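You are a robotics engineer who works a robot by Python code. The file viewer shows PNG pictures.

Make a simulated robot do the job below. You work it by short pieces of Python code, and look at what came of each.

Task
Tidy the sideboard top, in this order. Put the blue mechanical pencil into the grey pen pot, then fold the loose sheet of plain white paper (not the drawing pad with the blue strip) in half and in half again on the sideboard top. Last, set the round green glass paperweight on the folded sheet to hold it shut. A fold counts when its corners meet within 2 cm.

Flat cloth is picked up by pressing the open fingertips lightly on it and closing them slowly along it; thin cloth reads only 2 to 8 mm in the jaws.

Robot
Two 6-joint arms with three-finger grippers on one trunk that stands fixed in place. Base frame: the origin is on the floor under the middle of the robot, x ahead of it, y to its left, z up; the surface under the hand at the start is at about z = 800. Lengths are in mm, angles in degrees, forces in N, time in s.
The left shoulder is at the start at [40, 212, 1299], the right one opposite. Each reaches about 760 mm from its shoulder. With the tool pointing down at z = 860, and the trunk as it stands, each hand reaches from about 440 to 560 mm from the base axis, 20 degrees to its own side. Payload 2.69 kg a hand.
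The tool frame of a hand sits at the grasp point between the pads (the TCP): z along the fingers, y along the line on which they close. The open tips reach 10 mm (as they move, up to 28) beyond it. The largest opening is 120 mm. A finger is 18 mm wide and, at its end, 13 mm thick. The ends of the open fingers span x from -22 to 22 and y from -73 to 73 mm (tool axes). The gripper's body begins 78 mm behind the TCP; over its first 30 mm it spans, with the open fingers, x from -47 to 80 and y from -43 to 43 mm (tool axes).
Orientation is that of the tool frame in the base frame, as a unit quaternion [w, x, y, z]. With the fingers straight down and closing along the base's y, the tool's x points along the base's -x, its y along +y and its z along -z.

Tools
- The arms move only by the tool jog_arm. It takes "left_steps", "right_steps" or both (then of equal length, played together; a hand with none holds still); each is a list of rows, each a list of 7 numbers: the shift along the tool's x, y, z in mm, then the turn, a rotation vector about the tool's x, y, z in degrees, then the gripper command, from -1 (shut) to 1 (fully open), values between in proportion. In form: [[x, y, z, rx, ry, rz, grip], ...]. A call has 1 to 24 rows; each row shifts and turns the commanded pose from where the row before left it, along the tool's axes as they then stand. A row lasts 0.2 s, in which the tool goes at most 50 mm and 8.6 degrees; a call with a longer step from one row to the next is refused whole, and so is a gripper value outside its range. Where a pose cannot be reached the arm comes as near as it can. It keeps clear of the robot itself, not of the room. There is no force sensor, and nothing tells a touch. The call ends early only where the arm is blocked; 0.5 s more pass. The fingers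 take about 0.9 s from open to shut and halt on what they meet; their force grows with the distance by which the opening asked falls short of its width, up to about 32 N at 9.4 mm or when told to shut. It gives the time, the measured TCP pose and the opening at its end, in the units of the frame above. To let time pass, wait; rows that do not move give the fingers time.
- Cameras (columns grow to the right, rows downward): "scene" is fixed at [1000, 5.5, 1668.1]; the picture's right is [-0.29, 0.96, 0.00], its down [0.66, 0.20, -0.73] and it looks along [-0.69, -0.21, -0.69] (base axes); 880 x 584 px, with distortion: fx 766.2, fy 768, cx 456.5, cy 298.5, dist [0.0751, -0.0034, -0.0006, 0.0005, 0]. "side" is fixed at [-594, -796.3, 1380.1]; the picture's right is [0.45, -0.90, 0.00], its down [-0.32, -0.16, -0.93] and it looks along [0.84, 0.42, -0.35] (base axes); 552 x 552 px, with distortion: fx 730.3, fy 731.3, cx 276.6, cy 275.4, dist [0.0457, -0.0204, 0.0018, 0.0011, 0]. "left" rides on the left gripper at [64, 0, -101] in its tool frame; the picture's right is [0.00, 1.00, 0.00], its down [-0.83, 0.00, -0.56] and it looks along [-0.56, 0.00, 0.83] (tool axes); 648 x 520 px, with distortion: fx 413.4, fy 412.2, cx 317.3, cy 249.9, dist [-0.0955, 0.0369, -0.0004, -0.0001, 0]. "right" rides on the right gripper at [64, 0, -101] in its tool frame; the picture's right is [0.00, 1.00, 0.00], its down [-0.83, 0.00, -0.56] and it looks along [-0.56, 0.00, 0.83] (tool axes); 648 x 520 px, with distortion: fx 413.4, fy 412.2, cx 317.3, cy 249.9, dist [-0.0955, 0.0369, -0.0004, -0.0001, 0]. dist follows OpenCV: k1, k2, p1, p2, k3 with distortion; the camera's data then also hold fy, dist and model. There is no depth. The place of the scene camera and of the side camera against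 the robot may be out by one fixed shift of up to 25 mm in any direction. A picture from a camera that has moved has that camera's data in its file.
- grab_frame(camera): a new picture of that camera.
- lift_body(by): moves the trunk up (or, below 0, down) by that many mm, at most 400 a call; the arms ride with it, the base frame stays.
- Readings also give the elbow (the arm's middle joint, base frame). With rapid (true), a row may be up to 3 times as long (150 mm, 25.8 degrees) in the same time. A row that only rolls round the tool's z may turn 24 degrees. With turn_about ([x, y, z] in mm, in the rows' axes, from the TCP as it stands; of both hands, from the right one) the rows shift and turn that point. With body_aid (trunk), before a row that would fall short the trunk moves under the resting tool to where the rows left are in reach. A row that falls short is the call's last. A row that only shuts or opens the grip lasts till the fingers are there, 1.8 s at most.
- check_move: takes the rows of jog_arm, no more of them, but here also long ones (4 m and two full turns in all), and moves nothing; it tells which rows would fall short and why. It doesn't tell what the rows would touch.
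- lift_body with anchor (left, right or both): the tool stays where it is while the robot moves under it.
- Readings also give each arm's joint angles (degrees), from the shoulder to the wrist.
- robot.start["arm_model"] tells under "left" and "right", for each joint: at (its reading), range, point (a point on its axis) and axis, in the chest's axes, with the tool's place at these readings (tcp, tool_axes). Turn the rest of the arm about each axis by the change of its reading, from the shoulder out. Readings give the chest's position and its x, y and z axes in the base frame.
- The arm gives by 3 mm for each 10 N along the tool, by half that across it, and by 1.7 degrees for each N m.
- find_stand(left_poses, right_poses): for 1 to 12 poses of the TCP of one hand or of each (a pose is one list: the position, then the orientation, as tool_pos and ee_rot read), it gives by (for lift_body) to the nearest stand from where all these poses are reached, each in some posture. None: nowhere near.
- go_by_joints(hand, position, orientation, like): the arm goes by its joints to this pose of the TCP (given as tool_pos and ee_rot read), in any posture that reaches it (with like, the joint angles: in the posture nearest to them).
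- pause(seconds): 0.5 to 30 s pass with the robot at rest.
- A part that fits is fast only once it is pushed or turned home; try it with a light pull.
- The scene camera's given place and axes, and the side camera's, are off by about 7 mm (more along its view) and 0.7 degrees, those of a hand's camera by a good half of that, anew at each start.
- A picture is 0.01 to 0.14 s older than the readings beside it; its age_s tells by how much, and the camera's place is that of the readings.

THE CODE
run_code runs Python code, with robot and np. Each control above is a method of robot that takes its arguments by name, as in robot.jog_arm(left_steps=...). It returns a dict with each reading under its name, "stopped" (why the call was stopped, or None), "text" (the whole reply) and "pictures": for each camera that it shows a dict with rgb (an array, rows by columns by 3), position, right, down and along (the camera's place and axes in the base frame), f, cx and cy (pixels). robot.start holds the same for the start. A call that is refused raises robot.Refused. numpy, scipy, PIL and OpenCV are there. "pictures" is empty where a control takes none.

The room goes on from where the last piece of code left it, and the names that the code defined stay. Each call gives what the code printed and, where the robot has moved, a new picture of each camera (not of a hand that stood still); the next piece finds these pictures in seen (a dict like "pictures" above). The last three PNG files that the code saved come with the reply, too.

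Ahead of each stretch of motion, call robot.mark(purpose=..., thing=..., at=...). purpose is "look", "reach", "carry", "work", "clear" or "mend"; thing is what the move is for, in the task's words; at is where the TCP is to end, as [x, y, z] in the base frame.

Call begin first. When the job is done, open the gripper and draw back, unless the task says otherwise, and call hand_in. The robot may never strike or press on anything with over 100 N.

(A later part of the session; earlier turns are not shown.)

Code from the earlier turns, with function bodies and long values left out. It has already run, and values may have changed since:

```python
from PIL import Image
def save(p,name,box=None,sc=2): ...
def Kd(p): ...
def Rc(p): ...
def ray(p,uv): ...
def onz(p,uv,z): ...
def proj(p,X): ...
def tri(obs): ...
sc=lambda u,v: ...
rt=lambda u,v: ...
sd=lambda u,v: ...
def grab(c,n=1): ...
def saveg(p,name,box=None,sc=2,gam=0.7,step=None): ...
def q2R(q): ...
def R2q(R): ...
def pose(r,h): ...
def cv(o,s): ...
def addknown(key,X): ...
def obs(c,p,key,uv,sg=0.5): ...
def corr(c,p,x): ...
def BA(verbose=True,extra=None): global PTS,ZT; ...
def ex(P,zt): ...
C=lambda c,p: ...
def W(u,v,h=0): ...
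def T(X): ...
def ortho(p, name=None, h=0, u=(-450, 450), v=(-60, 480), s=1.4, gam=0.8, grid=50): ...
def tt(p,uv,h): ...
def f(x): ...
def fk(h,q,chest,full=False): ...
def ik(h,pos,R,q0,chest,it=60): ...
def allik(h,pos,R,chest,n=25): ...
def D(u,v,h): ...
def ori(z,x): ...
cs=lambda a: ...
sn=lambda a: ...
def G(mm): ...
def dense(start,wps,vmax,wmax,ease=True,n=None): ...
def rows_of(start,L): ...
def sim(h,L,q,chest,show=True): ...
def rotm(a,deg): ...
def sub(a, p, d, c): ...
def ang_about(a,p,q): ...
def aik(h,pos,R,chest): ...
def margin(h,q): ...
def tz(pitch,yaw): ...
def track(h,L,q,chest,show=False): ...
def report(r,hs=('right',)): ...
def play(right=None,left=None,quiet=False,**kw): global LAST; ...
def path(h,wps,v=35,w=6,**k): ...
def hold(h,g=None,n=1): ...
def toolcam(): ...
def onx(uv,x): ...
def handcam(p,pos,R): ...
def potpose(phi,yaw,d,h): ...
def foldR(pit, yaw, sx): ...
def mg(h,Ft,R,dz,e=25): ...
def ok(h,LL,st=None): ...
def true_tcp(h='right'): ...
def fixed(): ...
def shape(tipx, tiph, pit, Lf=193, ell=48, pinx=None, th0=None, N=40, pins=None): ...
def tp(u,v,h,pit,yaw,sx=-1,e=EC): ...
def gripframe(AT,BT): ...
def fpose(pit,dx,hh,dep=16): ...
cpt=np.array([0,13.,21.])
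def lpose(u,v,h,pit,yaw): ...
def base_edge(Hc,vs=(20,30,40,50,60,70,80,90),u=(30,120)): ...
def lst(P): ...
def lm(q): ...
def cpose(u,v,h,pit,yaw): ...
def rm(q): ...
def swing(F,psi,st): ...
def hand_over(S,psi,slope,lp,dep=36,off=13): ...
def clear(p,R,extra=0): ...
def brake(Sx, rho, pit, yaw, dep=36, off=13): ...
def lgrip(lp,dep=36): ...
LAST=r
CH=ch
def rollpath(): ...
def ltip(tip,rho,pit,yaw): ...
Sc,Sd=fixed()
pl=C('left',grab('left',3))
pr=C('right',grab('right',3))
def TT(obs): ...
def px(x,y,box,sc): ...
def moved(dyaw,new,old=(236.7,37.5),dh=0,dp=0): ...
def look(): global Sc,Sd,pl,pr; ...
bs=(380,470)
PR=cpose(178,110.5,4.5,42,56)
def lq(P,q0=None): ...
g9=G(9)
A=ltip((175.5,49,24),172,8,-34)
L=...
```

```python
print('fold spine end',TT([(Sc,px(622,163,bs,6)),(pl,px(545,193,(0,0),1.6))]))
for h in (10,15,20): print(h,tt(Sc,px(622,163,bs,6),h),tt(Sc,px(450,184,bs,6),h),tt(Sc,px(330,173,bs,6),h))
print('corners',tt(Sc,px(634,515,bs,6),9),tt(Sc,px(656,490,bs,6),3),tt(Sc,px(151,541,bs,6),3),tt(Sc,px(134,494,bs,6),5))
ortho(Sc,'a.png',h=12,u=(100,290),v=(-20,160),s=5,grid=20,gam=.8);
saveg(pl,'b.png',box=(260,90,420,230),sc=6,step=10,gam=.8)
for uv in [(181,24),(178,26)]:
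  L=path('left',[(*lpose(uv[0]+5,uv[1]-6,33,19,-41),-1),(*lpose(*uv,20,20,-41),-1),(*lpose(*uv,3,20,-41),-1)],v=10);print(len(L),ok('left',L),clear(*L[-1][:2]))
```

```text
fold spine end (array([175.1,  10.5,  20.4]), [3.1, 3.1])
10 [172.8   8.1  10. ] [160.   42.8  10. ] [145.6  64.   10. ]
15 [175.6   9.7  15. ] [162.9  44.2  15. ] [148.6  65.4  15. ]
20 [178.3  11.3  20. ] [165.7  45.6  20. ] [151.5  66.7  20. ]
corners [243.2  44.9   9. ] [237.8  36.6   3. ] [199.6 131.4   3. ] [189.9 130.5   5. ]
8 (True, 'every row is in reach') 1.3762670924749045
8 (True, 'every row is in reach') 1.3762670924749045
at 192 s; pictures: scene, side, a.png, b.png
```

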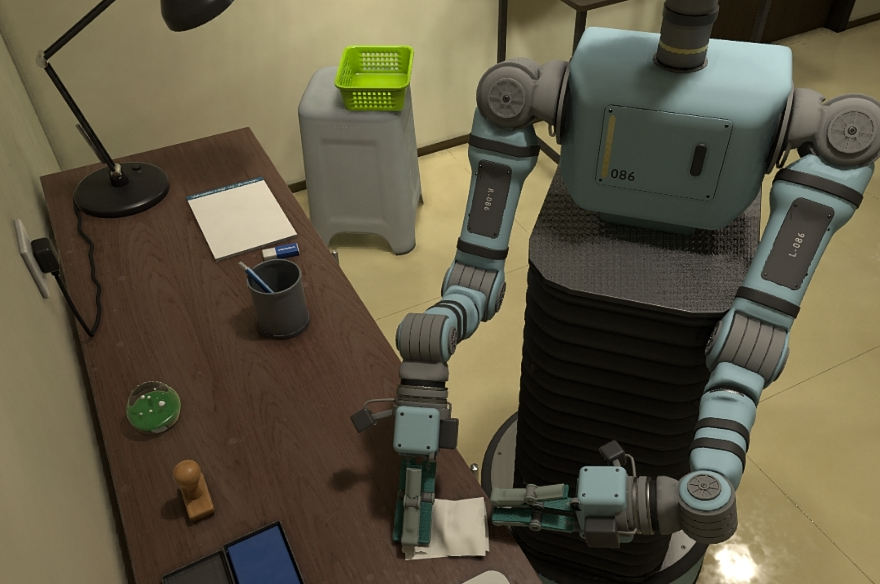

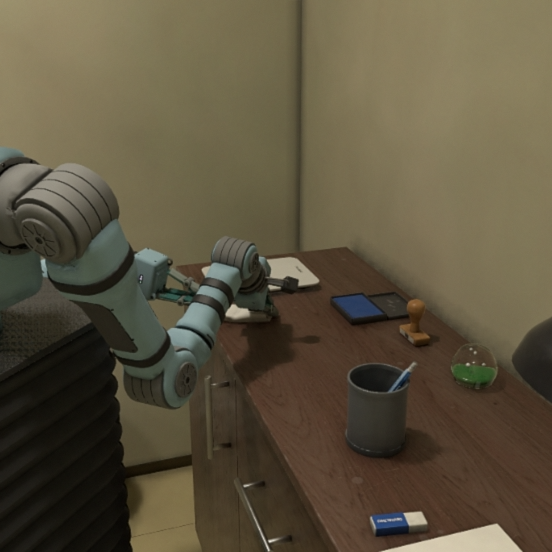

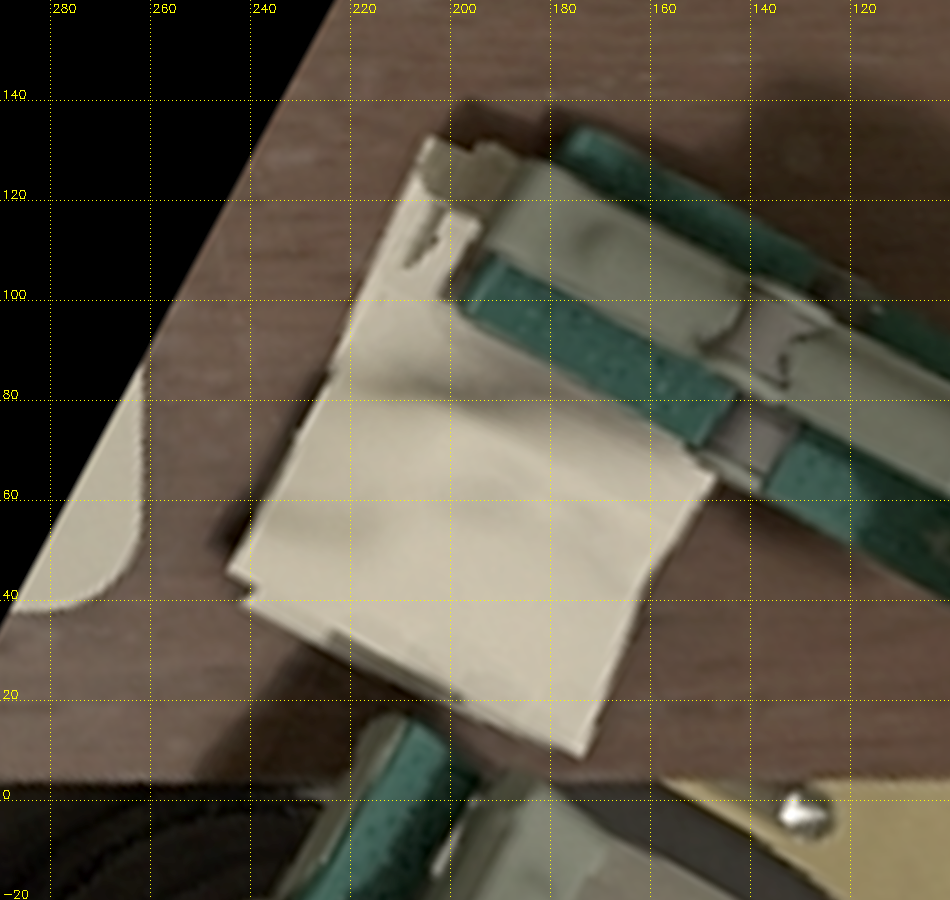

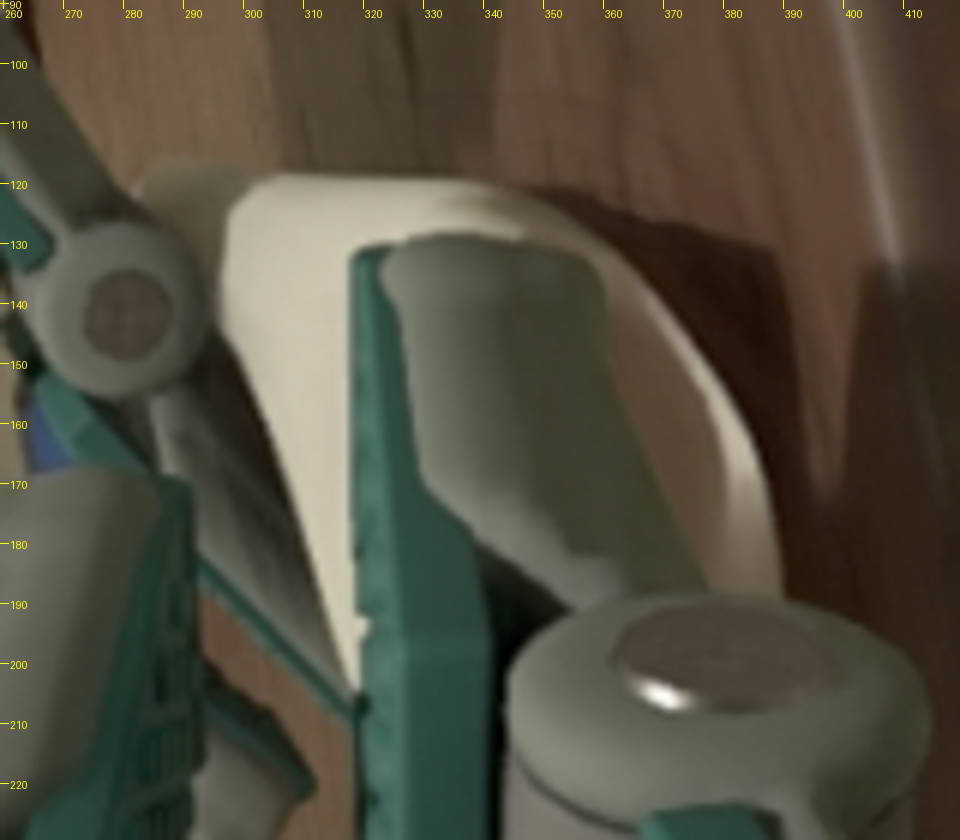

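```python
L=path('left',[(*lpose(185,20,33,19,-41),-1),(*lpose(181,25.3,22,20,-41),-1),(*lpose(181,25.3,4.3,20,-41),-1)],v=7)
print(len(L),ok('left',L))
robot.mark(purpose='work',thing='loose sheet of plain white paper',at=[float(a) for a in L[-1][0]])
play(left=L)
look()
saveg(Sc,'a.png',box=(380,470,540,580),sc=6,step=20)
saveg(pl,'b.png',box=(220,40,460,260),sc=4,step=20);saveg(pr,'c.png',box=(250,60,570,460),sc=2.4,step=20,gam=.55)
```

```text
10 (True, 'every row is in reach')
left t 194.8 uvh [192.3  13.5  24.8] err(uvh) [ 1.2 -0.3  1.1] rot err [-0.5 -0.3  0.3] gap 0.0 q [41.2, -14.9, 0.0, 42.8, 59.9, -74.1, 0.3] stopped None
at 195 s; pictures: scene, left, side, a.png, b.png, c.png
```

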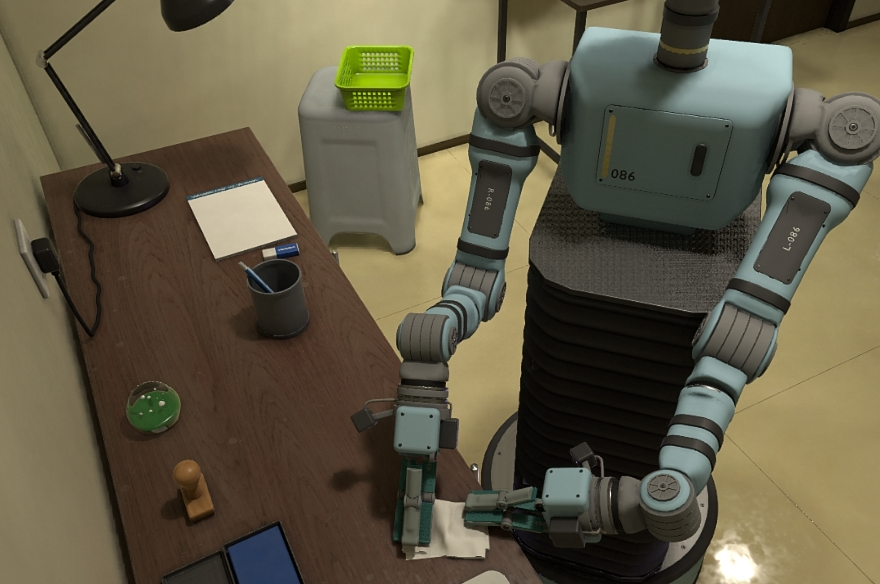

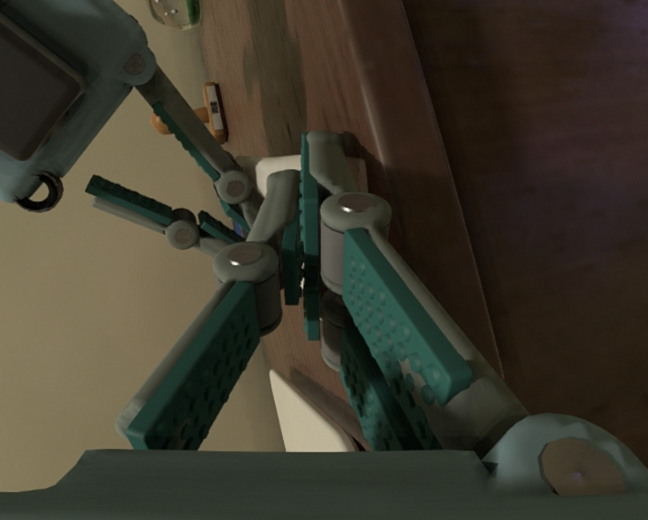

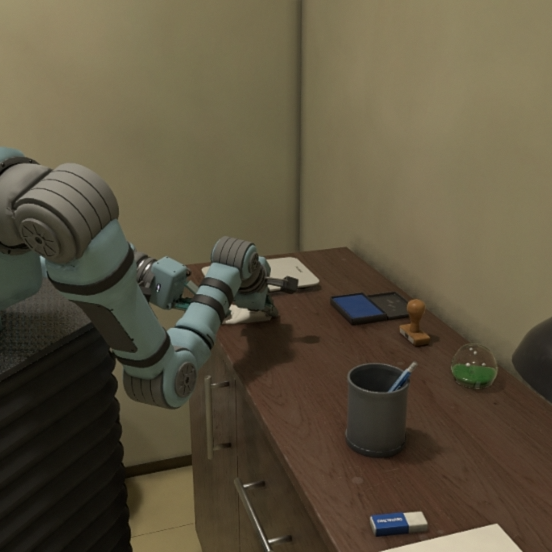

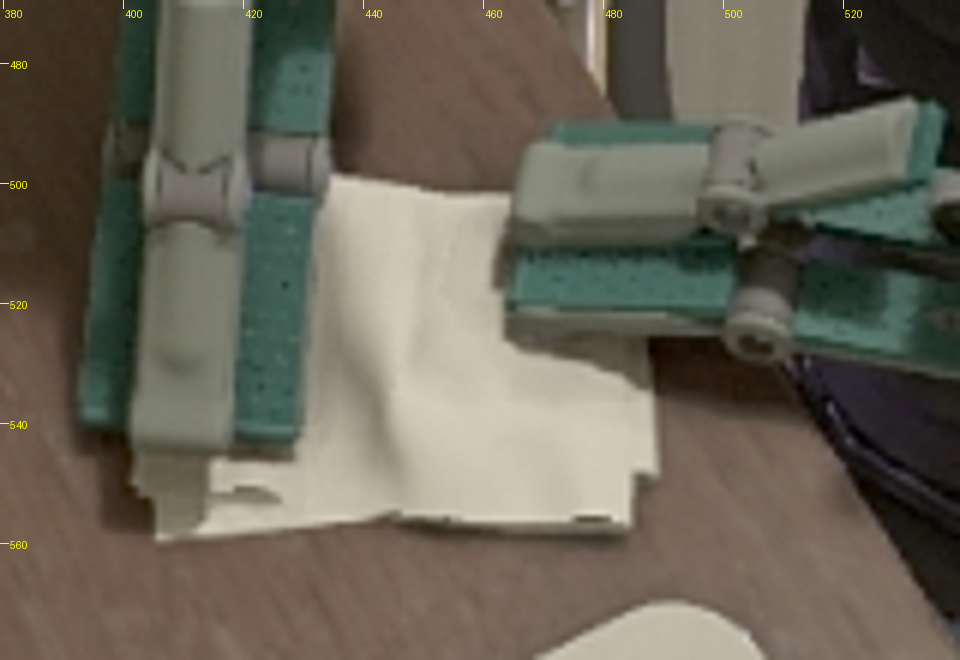

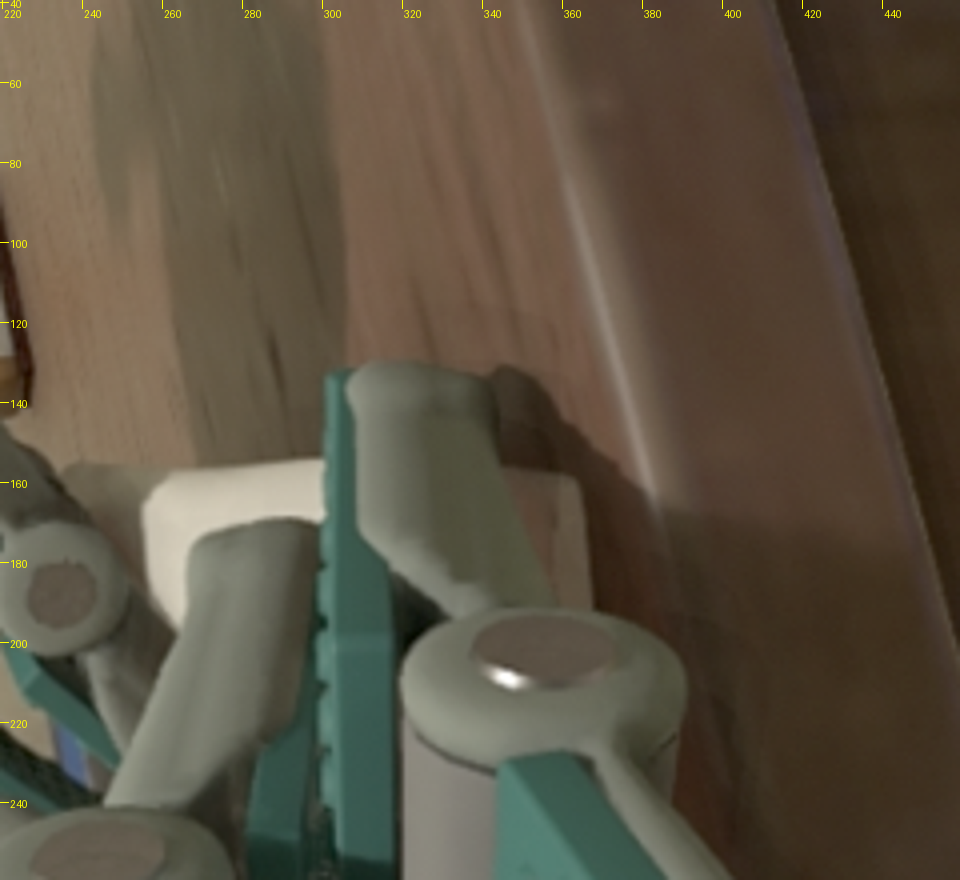

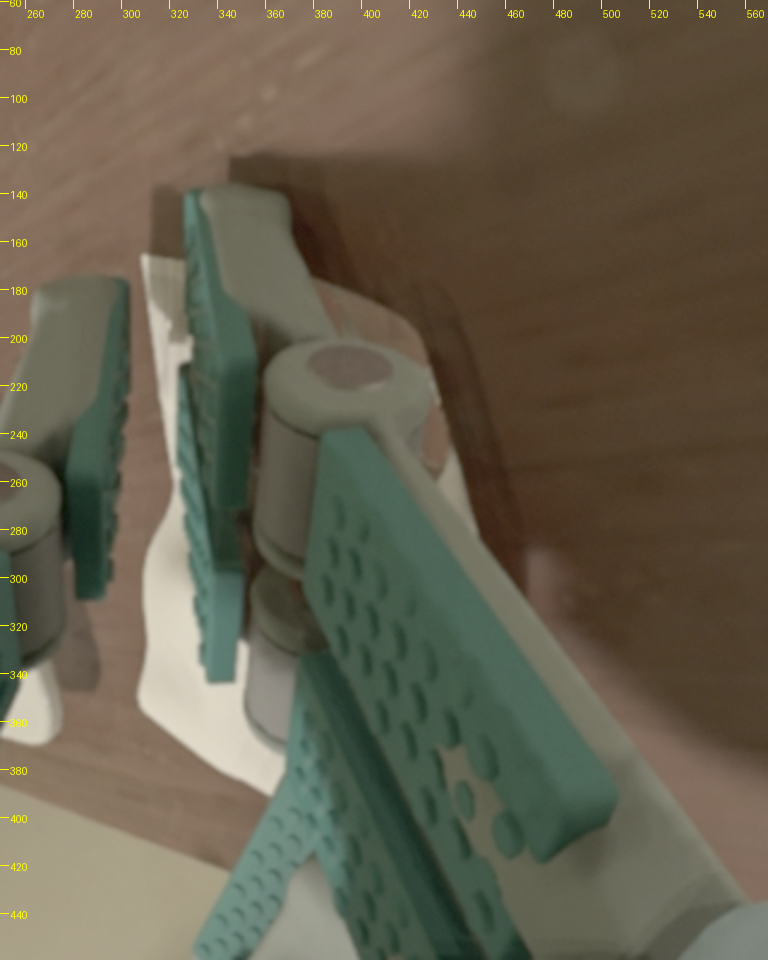

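```python
Sc=C('scene',grab('scene',8))
print('corners',tt(Sc,px(632,531,bs,6),5),tt(Sc,px(660,473,bs,6),3),tt(Sc,px(156,541,bs,6),3),tt(Sc,px(134,484,bs,6),5))
print('crease near',tt(pl,px(580,482,(220,40),4),4),tt(pl,px(580,482,(220,40),4),7),tt(Sc,px(505,195,bs,6),7),tt(Sc,px(420,190,bs,6),12))
ortho(Sc,'a.png',h=5,u=(100,290),v=(-20,160),s=5,grid=20,gam=1.2);
a=np.asarray(Sc['rgb'],float)[490:570,390:500].mean(2);a=np.clip((a-110)/(215-110),0,1)
Image.fromarray((a*255).astype(np.uint8)).resize((990,720),Image.BICUBIC).save('b.png')
```

```text
corners [244.1  45.8   5. ] [234.9  34.1   3. ] [200.1 130.5   3. ] [187.9 129.6   5. ]
crease near [176.6   3.6   4. ] [178.6  -2.7   7. ] [166.2  32.8   7. ] [159.5  49.6  12. ]
at 195 s; pictures: a.png, b.png
```

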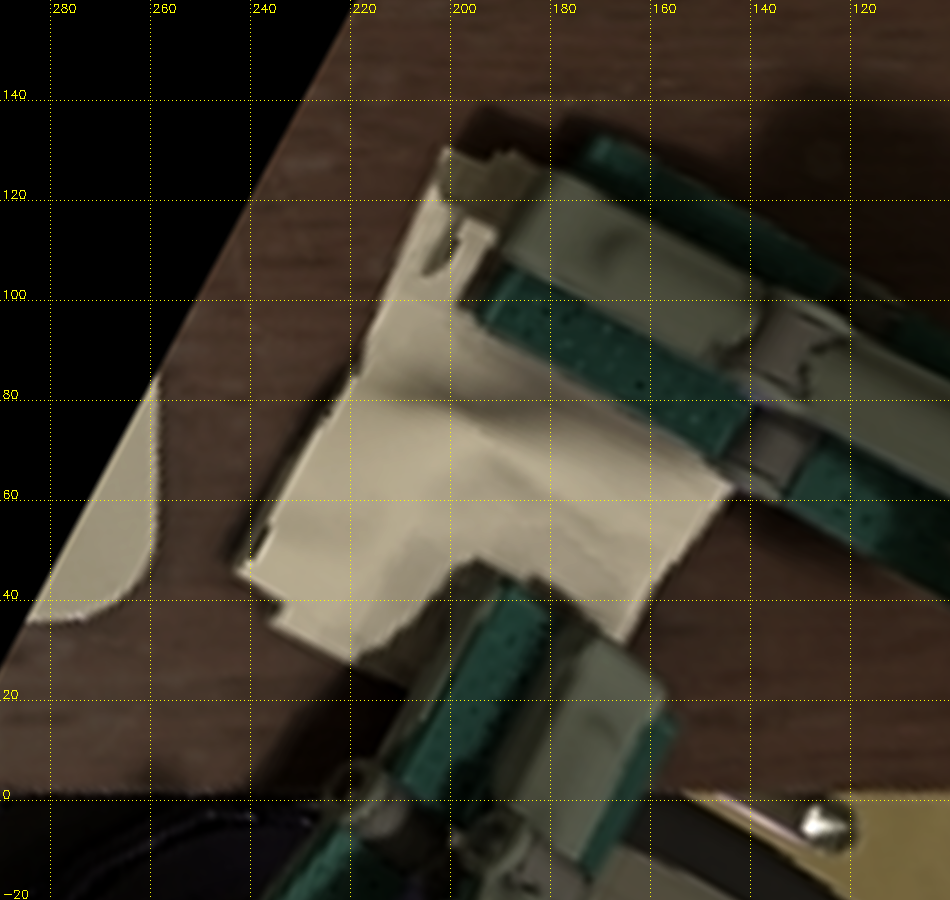

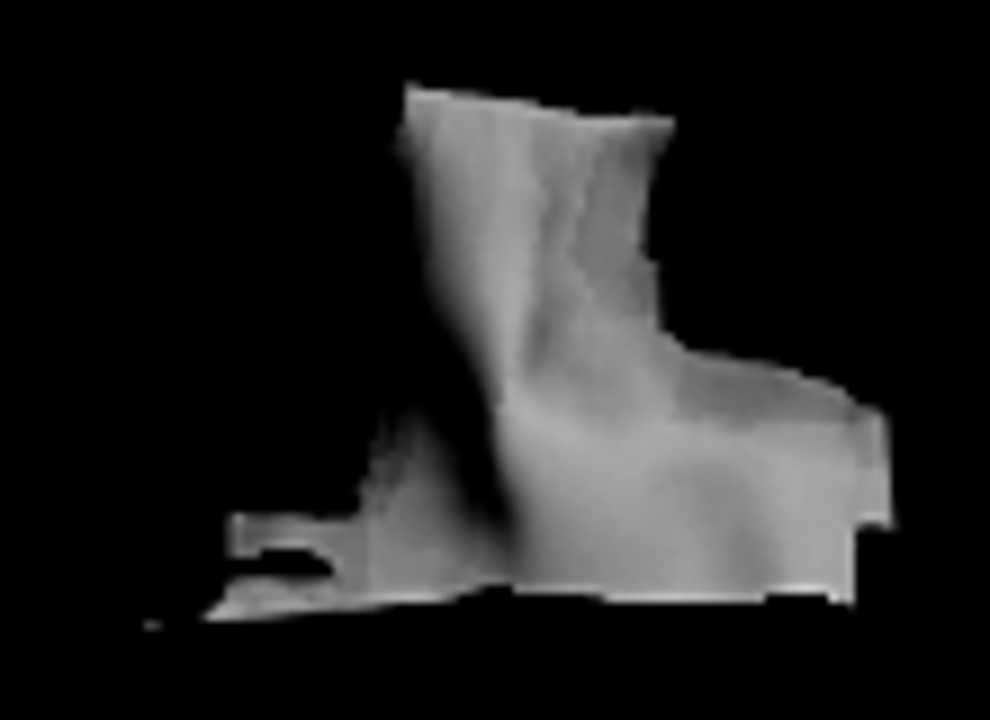

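```python
Sc0=Sc
PR=cpose(185,110.7,5.2,42,60)
robot.mark(purpose='work',thing='loose sheet of plain white paper',at=[float(a) for a in PR[0]])
play(right=path('right',[PR],n=4))
look();Sc=C('scene',grab('scene',8))
saveg(Sc,'a.png',box=(380,470,540,580),sc=6,step=20)
ortho(Sc,'b.png',h=5,u=(100,290),v=(-20,160),s=5,grid=20,gam=.9);saveg(pr,'c.png',box=(250,100,490,420),sc=3,step=20,gam=.55)
```

```text
right t 195.7 uvh [176.8 104.1  32.8] err(uvh) [-1.4 -2.7  3.4] rot err [-0.2  0.  -0.2] gap 7.7 q [21.2, 5.4, 0.0, 100.3, 16.4, -74.6, -102.1] stopped None
at 196 s; pictures: scene, right, side, a.png, b.png, c.png
```

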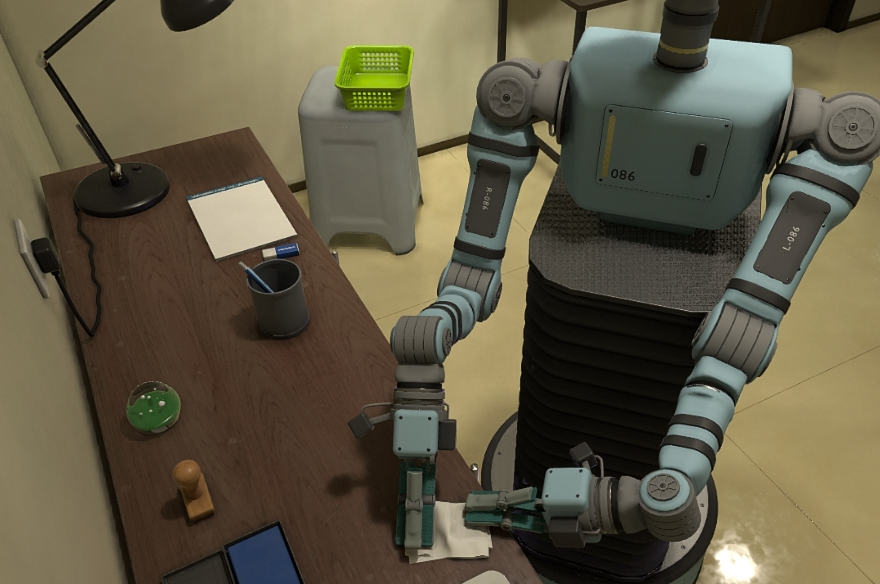

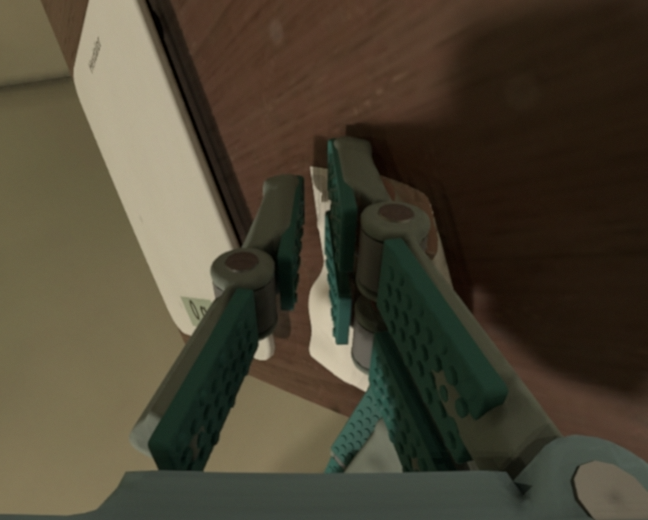

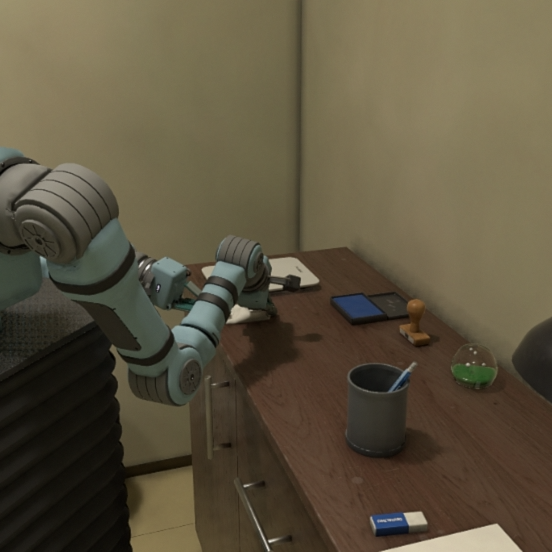

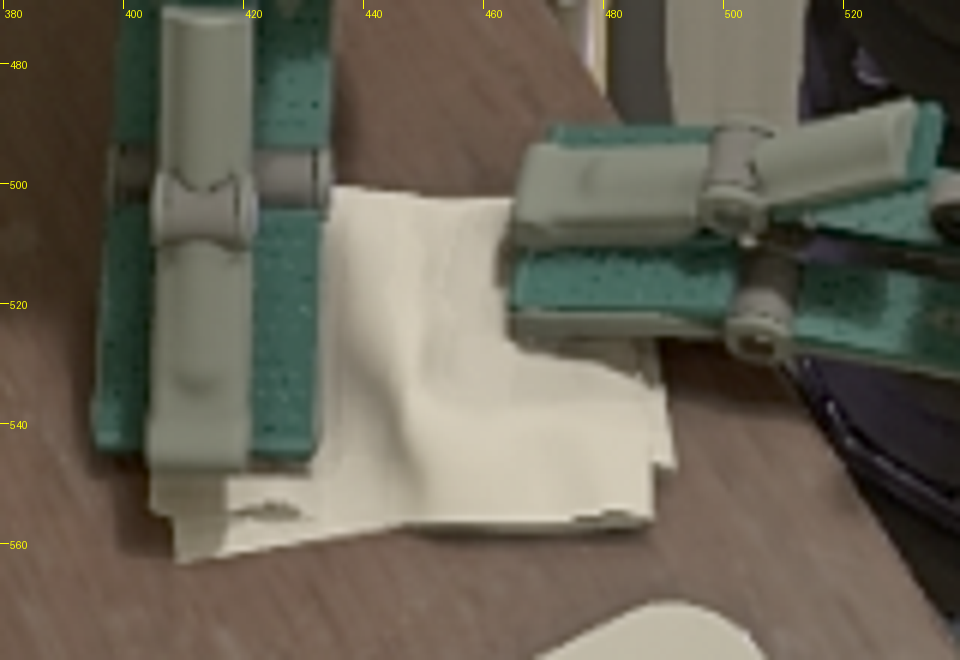

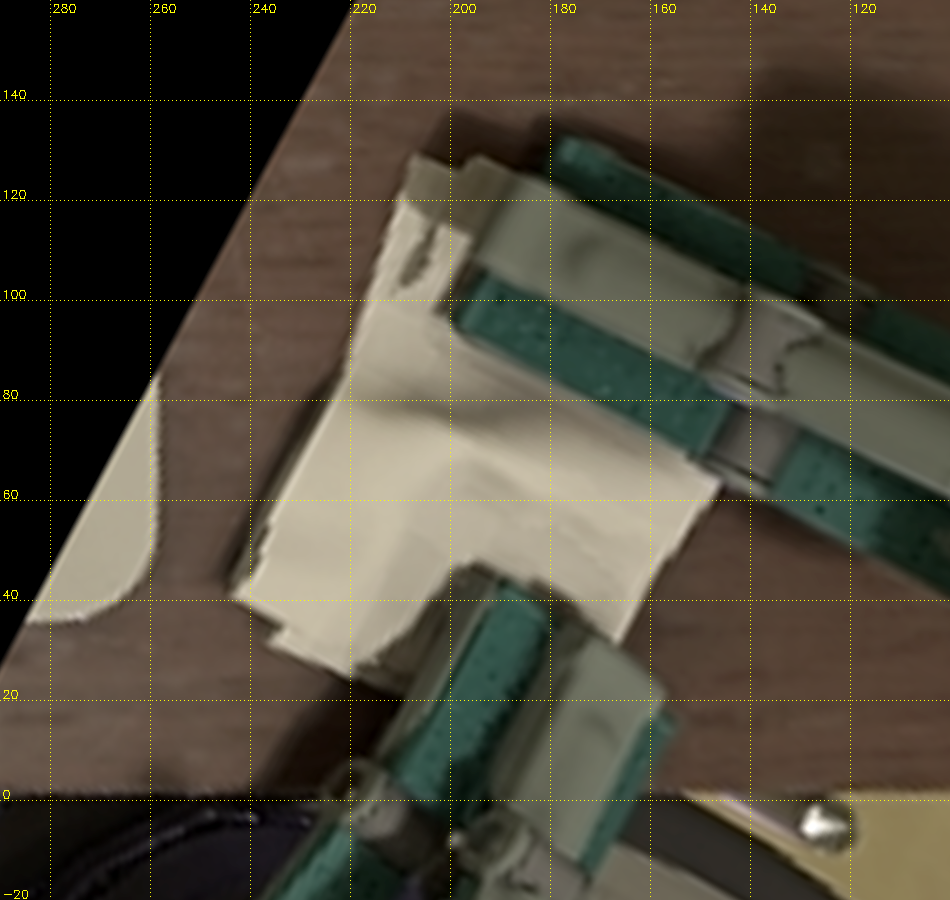

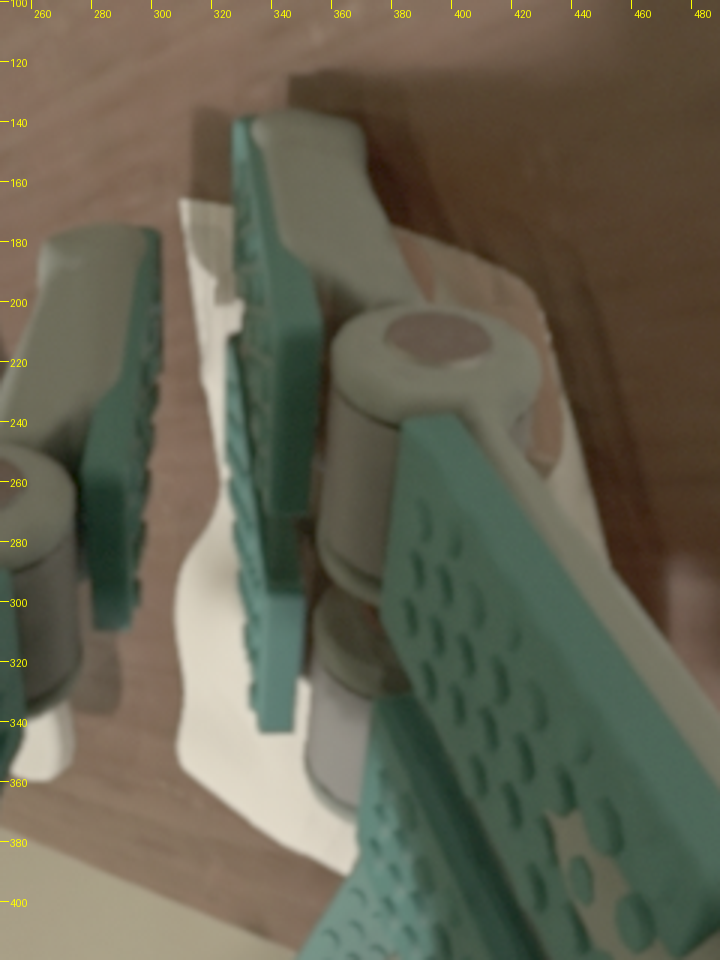

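```python
print(LAST['text'])
for pit in (35,45):
  for yaw in (20,30,45,60):
    L=path('right',[cpose(180,105,30,42,58),cpose(160,56,32,pit,yaw),cpose(160,56,6,pit,yaw),cpose(132,112,6,pit,yaw)],v=30)
    o=ok('right',L);S=aik('right',*cpose(160,56,6,pit,yaw),CH);print(pit,yaw,o[0],[s.round() for s in S if s[5]<0],o[1][:200] if not o[0] else '')
```

```text
time: 195.7
left_tool_pos: [492.2, -119.8, 821.6]
left_ee_rot: [0.023, -0.03, 0.816, -0.576]
left_finger_gap: 0.0
left_joint angles: [41.1, -15.0, 0.0, 43.0, 59.7, -74.1, 0.5]
left_elbow: [248.0, 136.0, 941.9]
right_tool_pos: [545.7, -195.0, 830.1]
right_ee_rot: [-0.321, 0.724, -0.557, 0.249]
right_finger_gap: 7.7
right_joint angles: [21.2, 5.4, 0.0, 100.3, 16.4, -74.6, -102.1]
right_elbow: [170.0, -242.9, 873.1]
right joints allow a turn about the tool's z of: [270.0, -70.0]
trunk travel left (down, up): [-265.0, 232.0]
chest position: [-0.3, -0.4, 1137.1]
chest axes: [[1.0, -0.0002, 0.001], [0.0002, 1.0, -0.0001], [-0.001, 0.0001, 1.0]]
35 20 False [] right hand would fall short: row 5, 6, 7, 8 (row 5: the arm would meet the robot's body; short by 8.0 mm and 5.0 degrees; the last pose is in reach with the trunk moved by 100.0 mm; with body_aid the 
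35 30 False [] right hand would fall short: row 5, 6, 7 (row 5: the arm would meet the robot's body; short by 8.0 mm and 3.0 degrees; another posture of the arm reaches the last pose; with body_aid the robot looks f
35 45 True [array([  4., -11.,   0., 117.,  -8., -66., -95.])] 
35 60 True [array([   6.,    2.,    0.,  116.,   15.,  -68., -102.])] 
45 20 False [] right hand would fall short: row 5, 6, 7, 8 (row 5: the arm would meet the robot's body; short by 6.0 mm and 4.0 degrees; the last pose is in reach with the trunk moved by 50.0 mm; with body_aid the r
45 30 False [array([ 13., -21.,   0., 111., -29., -78., -85.])] right hand would fall short: row 5, 6, 7 (row 5: the arm would meet the robot's body; short by 6.0 mm and 3.0 degrees; another posture of the arm reaches the last pose; with body_aid the robot looks f
45 45 True [array([ 13., -11.,   0., 115.,  -9., -82., -94.])] 
45 60 True [array([  14.,    0.,    0.,  114.,   11.,  -84., -102.])]
at 196 s; pictures: scene, side
```

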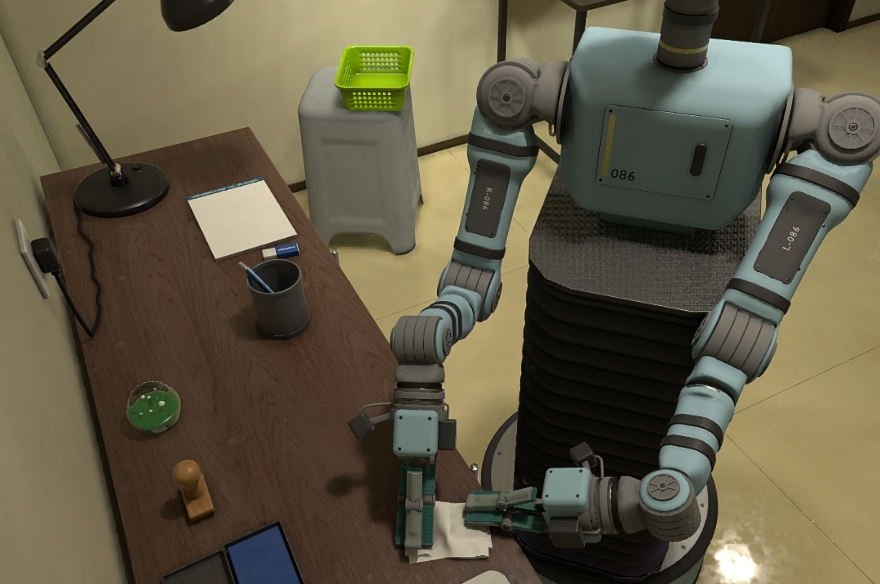

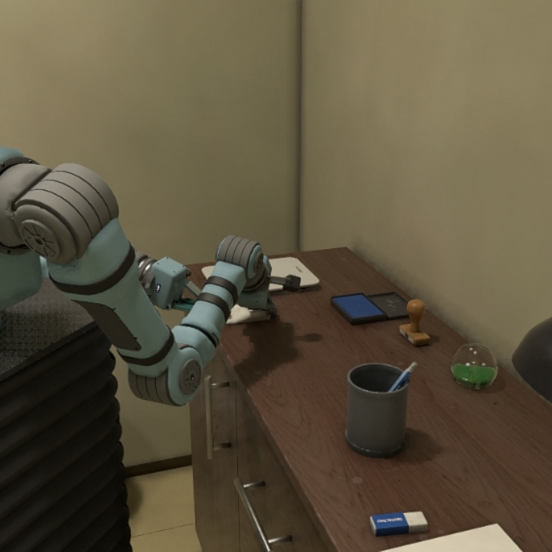

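```python
L=path('right',[cpose(184,110,16,42,60),cpose(174,98,33,39,57),cpose(156,72,36,35,52)],v=18)
print(len(L),ok('right',L))
robot.mark(purpose='reach',thing='loose sheet of plain white paper',at=[float(a) for a in L[-1][0]])
play(right=L)
look();Sc=C('scene',grab('scene',8))
saveg(Sc,'a.png',box=(380,470,540,580),sc=6,step=20)
ortho(Sc,'b.png',h=5,u=(100,290),v=(-20,160),s=5,grid=20,gam=.9);saveg(pr,'c.png',box=(230,20,490,340),sc=3,step=20,gam=.55)
```

```text
6 (True, 'every row is in reach')
right t 197.4 uvh [146.6  64.2  59.4] err(uvh) [-1.2 -1.4  0.3] rot err [0.1 0.2 0.2] gap 8.5 q [9.5, -0.3, 0.0, 119.9, 6.0, -74.7, -95.8] stopped None
at 197 s; pictures: scene, right, side, a.png, b.png, c.png
```

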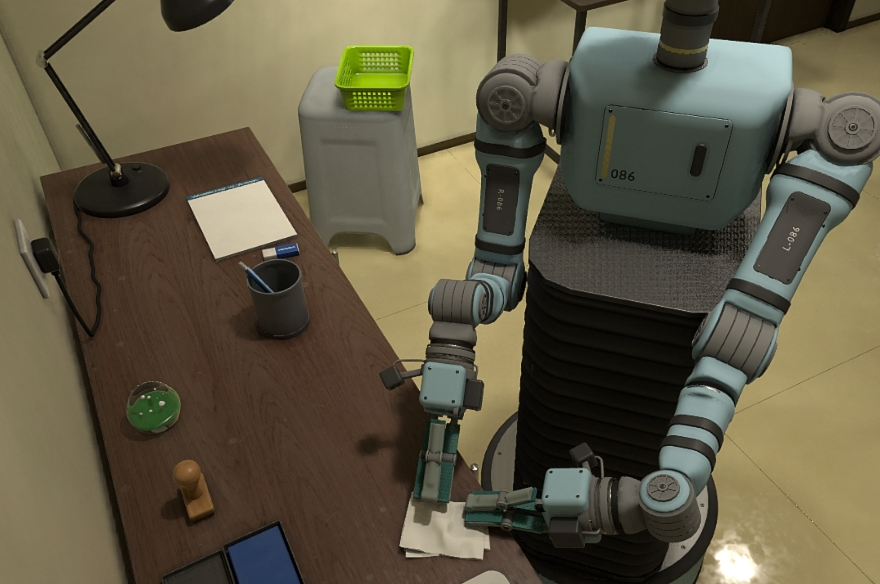

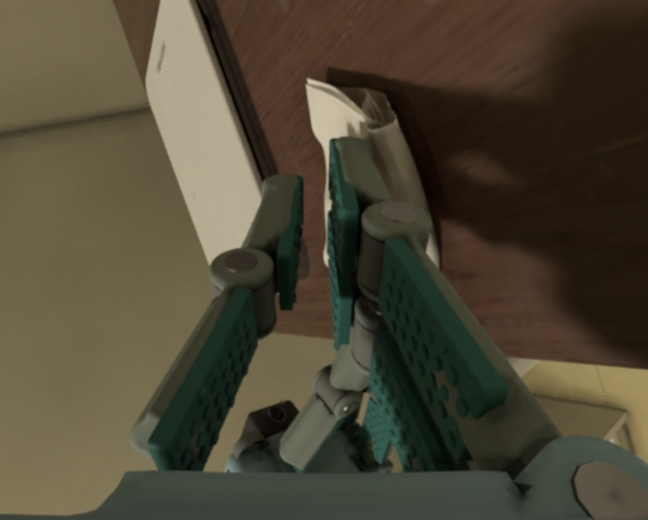

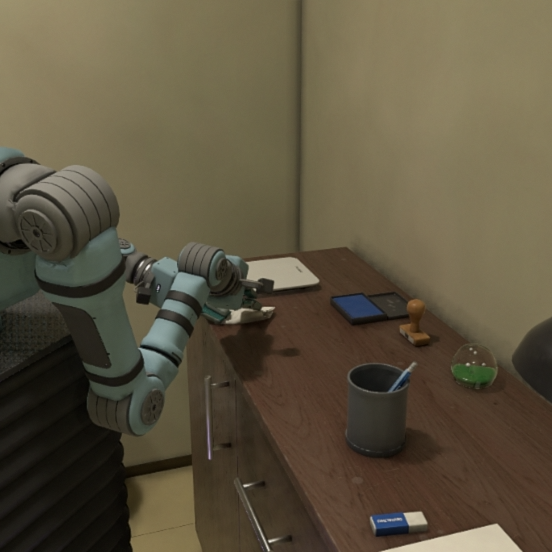

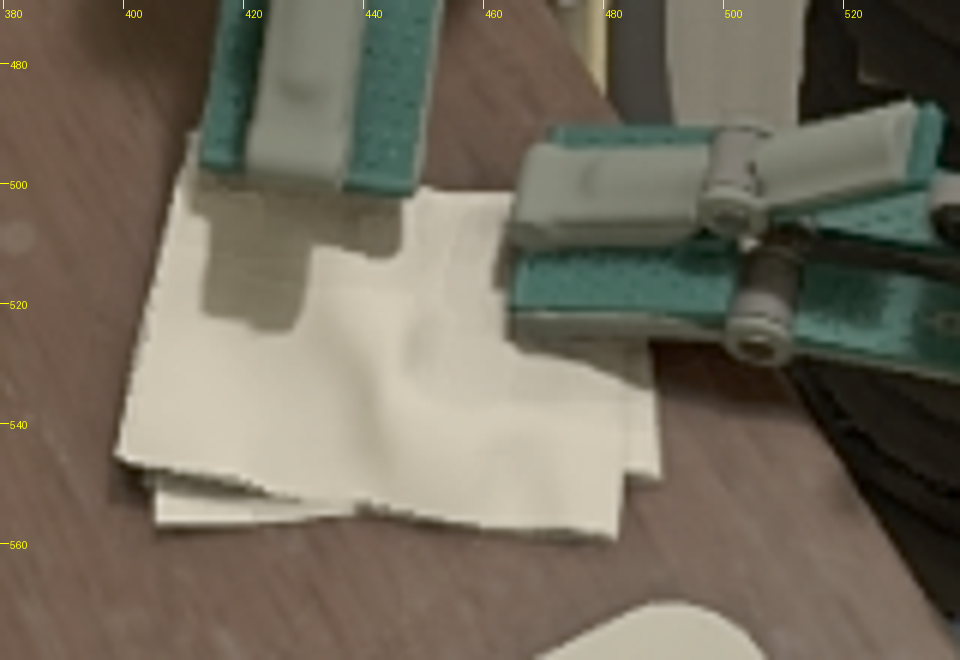

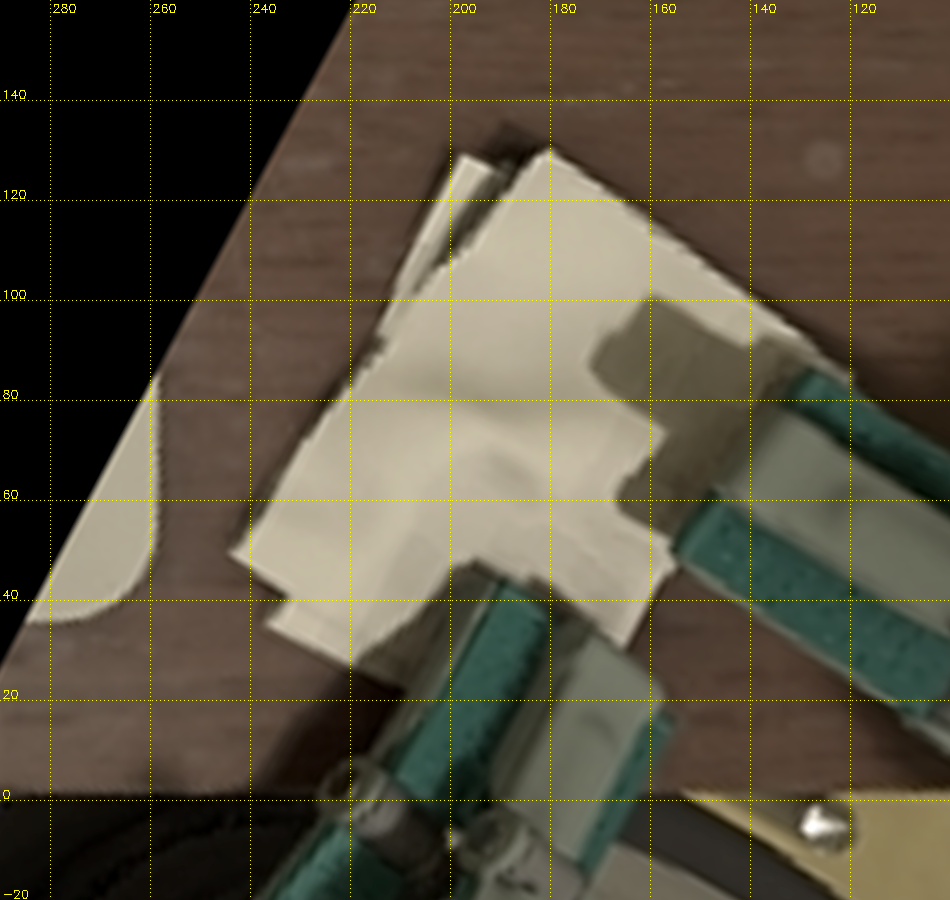

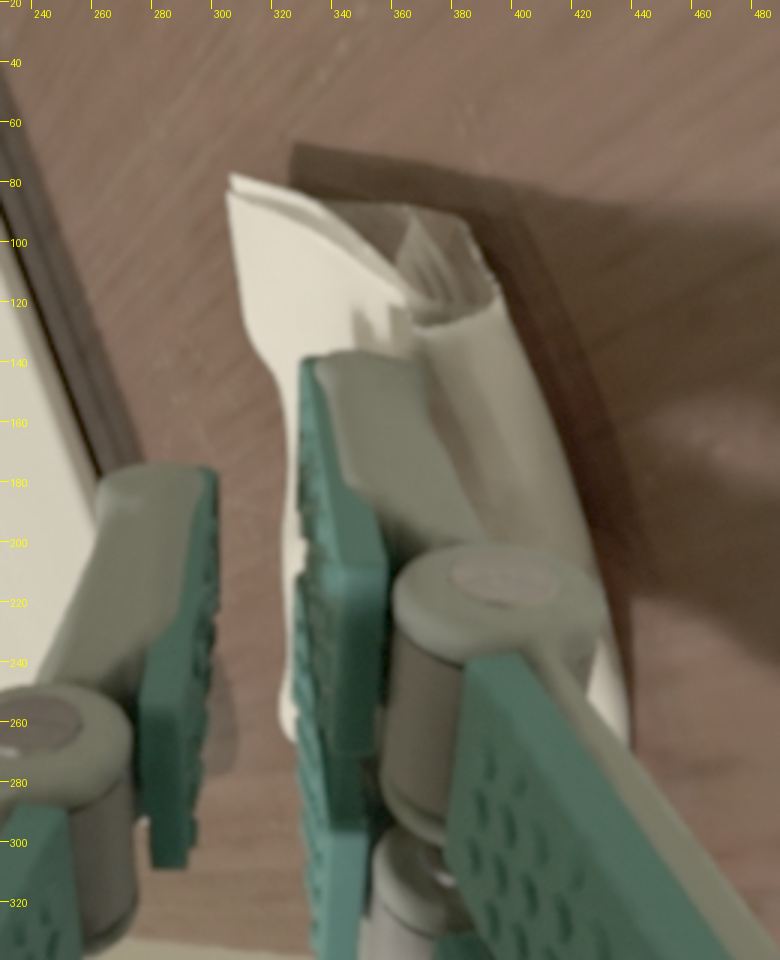

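```python
pr=C('right',grab('right',8));Sd=C('side',grab('side',8));pl=C('left',grab('left',4))
saveg(pr,'a.png',box=(295,60,415,150),sc=8,step=10,gam=.6)
saveg(Sd,'b.png',box=(205,285,295,345),sc=10,step=10,gam=.7)
saveg(pl,'c.png',box=(200,100,400,260),sc=5,step=10,gam=.7)
b3=(230,20)
print('flap outer',TT([(Sc,px(114,456,bs,6)),(pr,px(227,192,b3,3))]))
print('base inner',tt(Sc,px(156,526,bs,6),3),proj(pr,W(*tt(Sc,px(156,526,bs,6),3))))
print('bottom hinge',tt(pr,px(465,215,b3,3),1))
print('top',TT([(Sc,px(190,133,bs,6)),(pr,px(500,300,b3,3))]))
```

```text
flap outer (array([186.1, 129.8,  13.5]), [2.6, 2.6])
base inner [197.2 129.1   3. ] [[313.2  88.1]]
bottom hinge [157.6 107.3   1. ]
top (array([132.3,  89.3,  25.5]), [0.5, 0.5])
at 197 s; pictures: a.png, b.png, c.png
```

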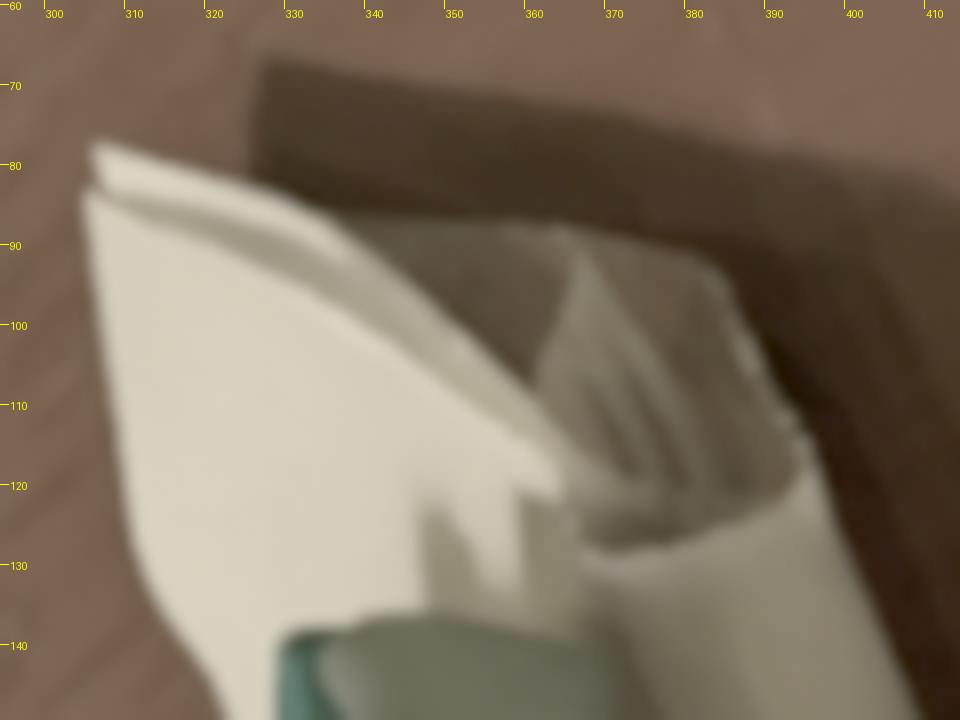

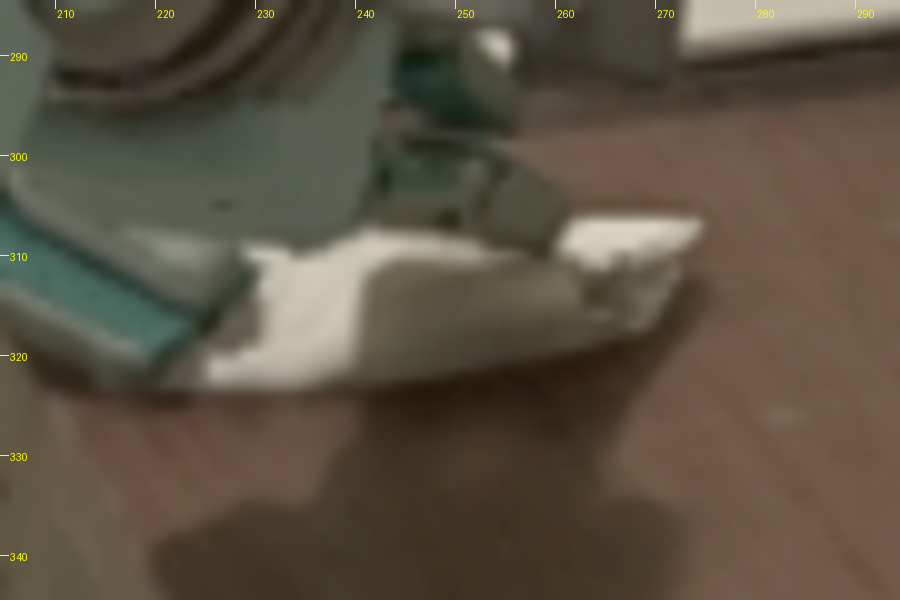

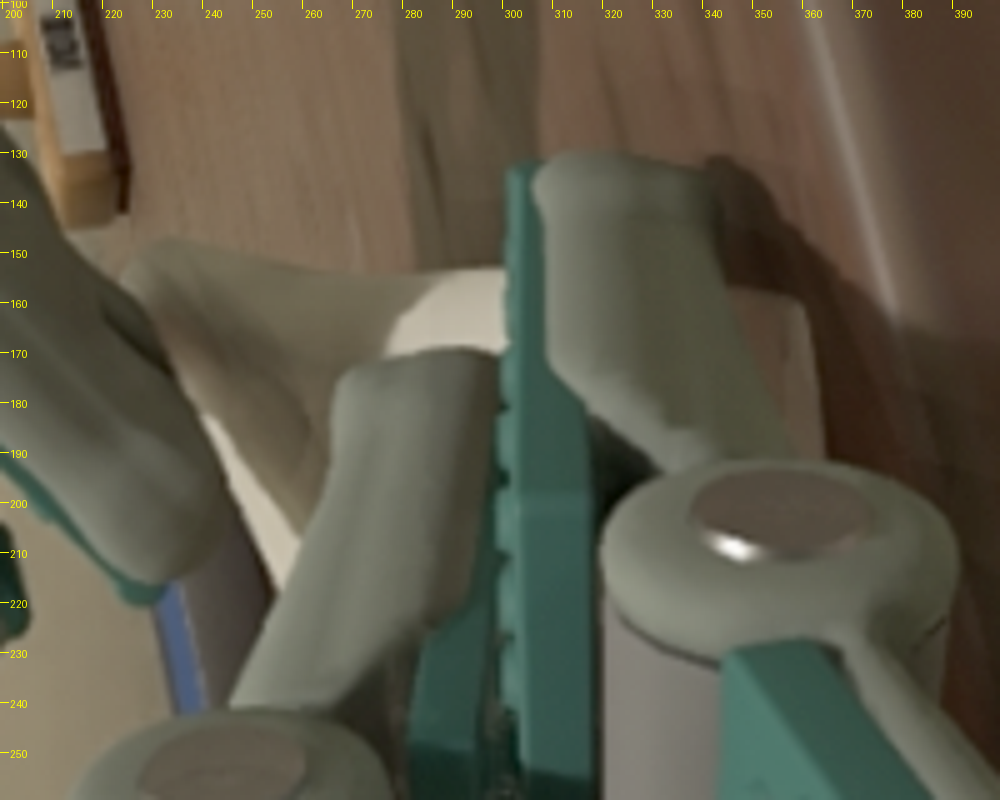

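```python
Fv=np.array([.877,.48]);Yv=np.array([-.48,.877])
def xy(x,y): return tuple(x*Fv+y*Yv)
L=path('right',[cpose(*xy(160,-4),33,27,60)],n=3)
L+=dense(L[-1],[cpose(*xy(161,-4),26,26,61),cpose(*xy(165,-4),7,25,61)],10,5,ease=False,n=3)
L+=[L[-1]]
print(len(L),ok('right',L),clear(*L[-1][:2],extra=4))
if ok('right',L)[0]:
    robot.mark(purpose='work',thing='loose sheet of plain white paper',at=[float(a) for a in L[-1][0]])
    play(right=L)
    look();Sc=C('scene',grab('scene',8))
    saveg(Sc,'a.png',box=(380,470,540,580),sc=6,step=20)
    ortho(Sc,'b.png',h=5,u=(100,290),v=(-20,160),s=5,grid=20,gam=.9);saveg(pr,'c.png',box=(200,60,460,380),sc=3,step=20,gam=.55)
```

```text
7 (True, 'every row is in reach') 1.9348368120337227
right t 199.1 uvh [134.7  68.   31.1] err(uvh) [ 0.1 -1.   3.1] rot err [-0.1 -0.3  0.2] gap 8.5 q [0.2, 11.3, 0.0, 113.6, 25.7, -49.4, -103.7] stopped None
at 199 s; pictures: scene, right, side, a.png, b.png, c.png
```

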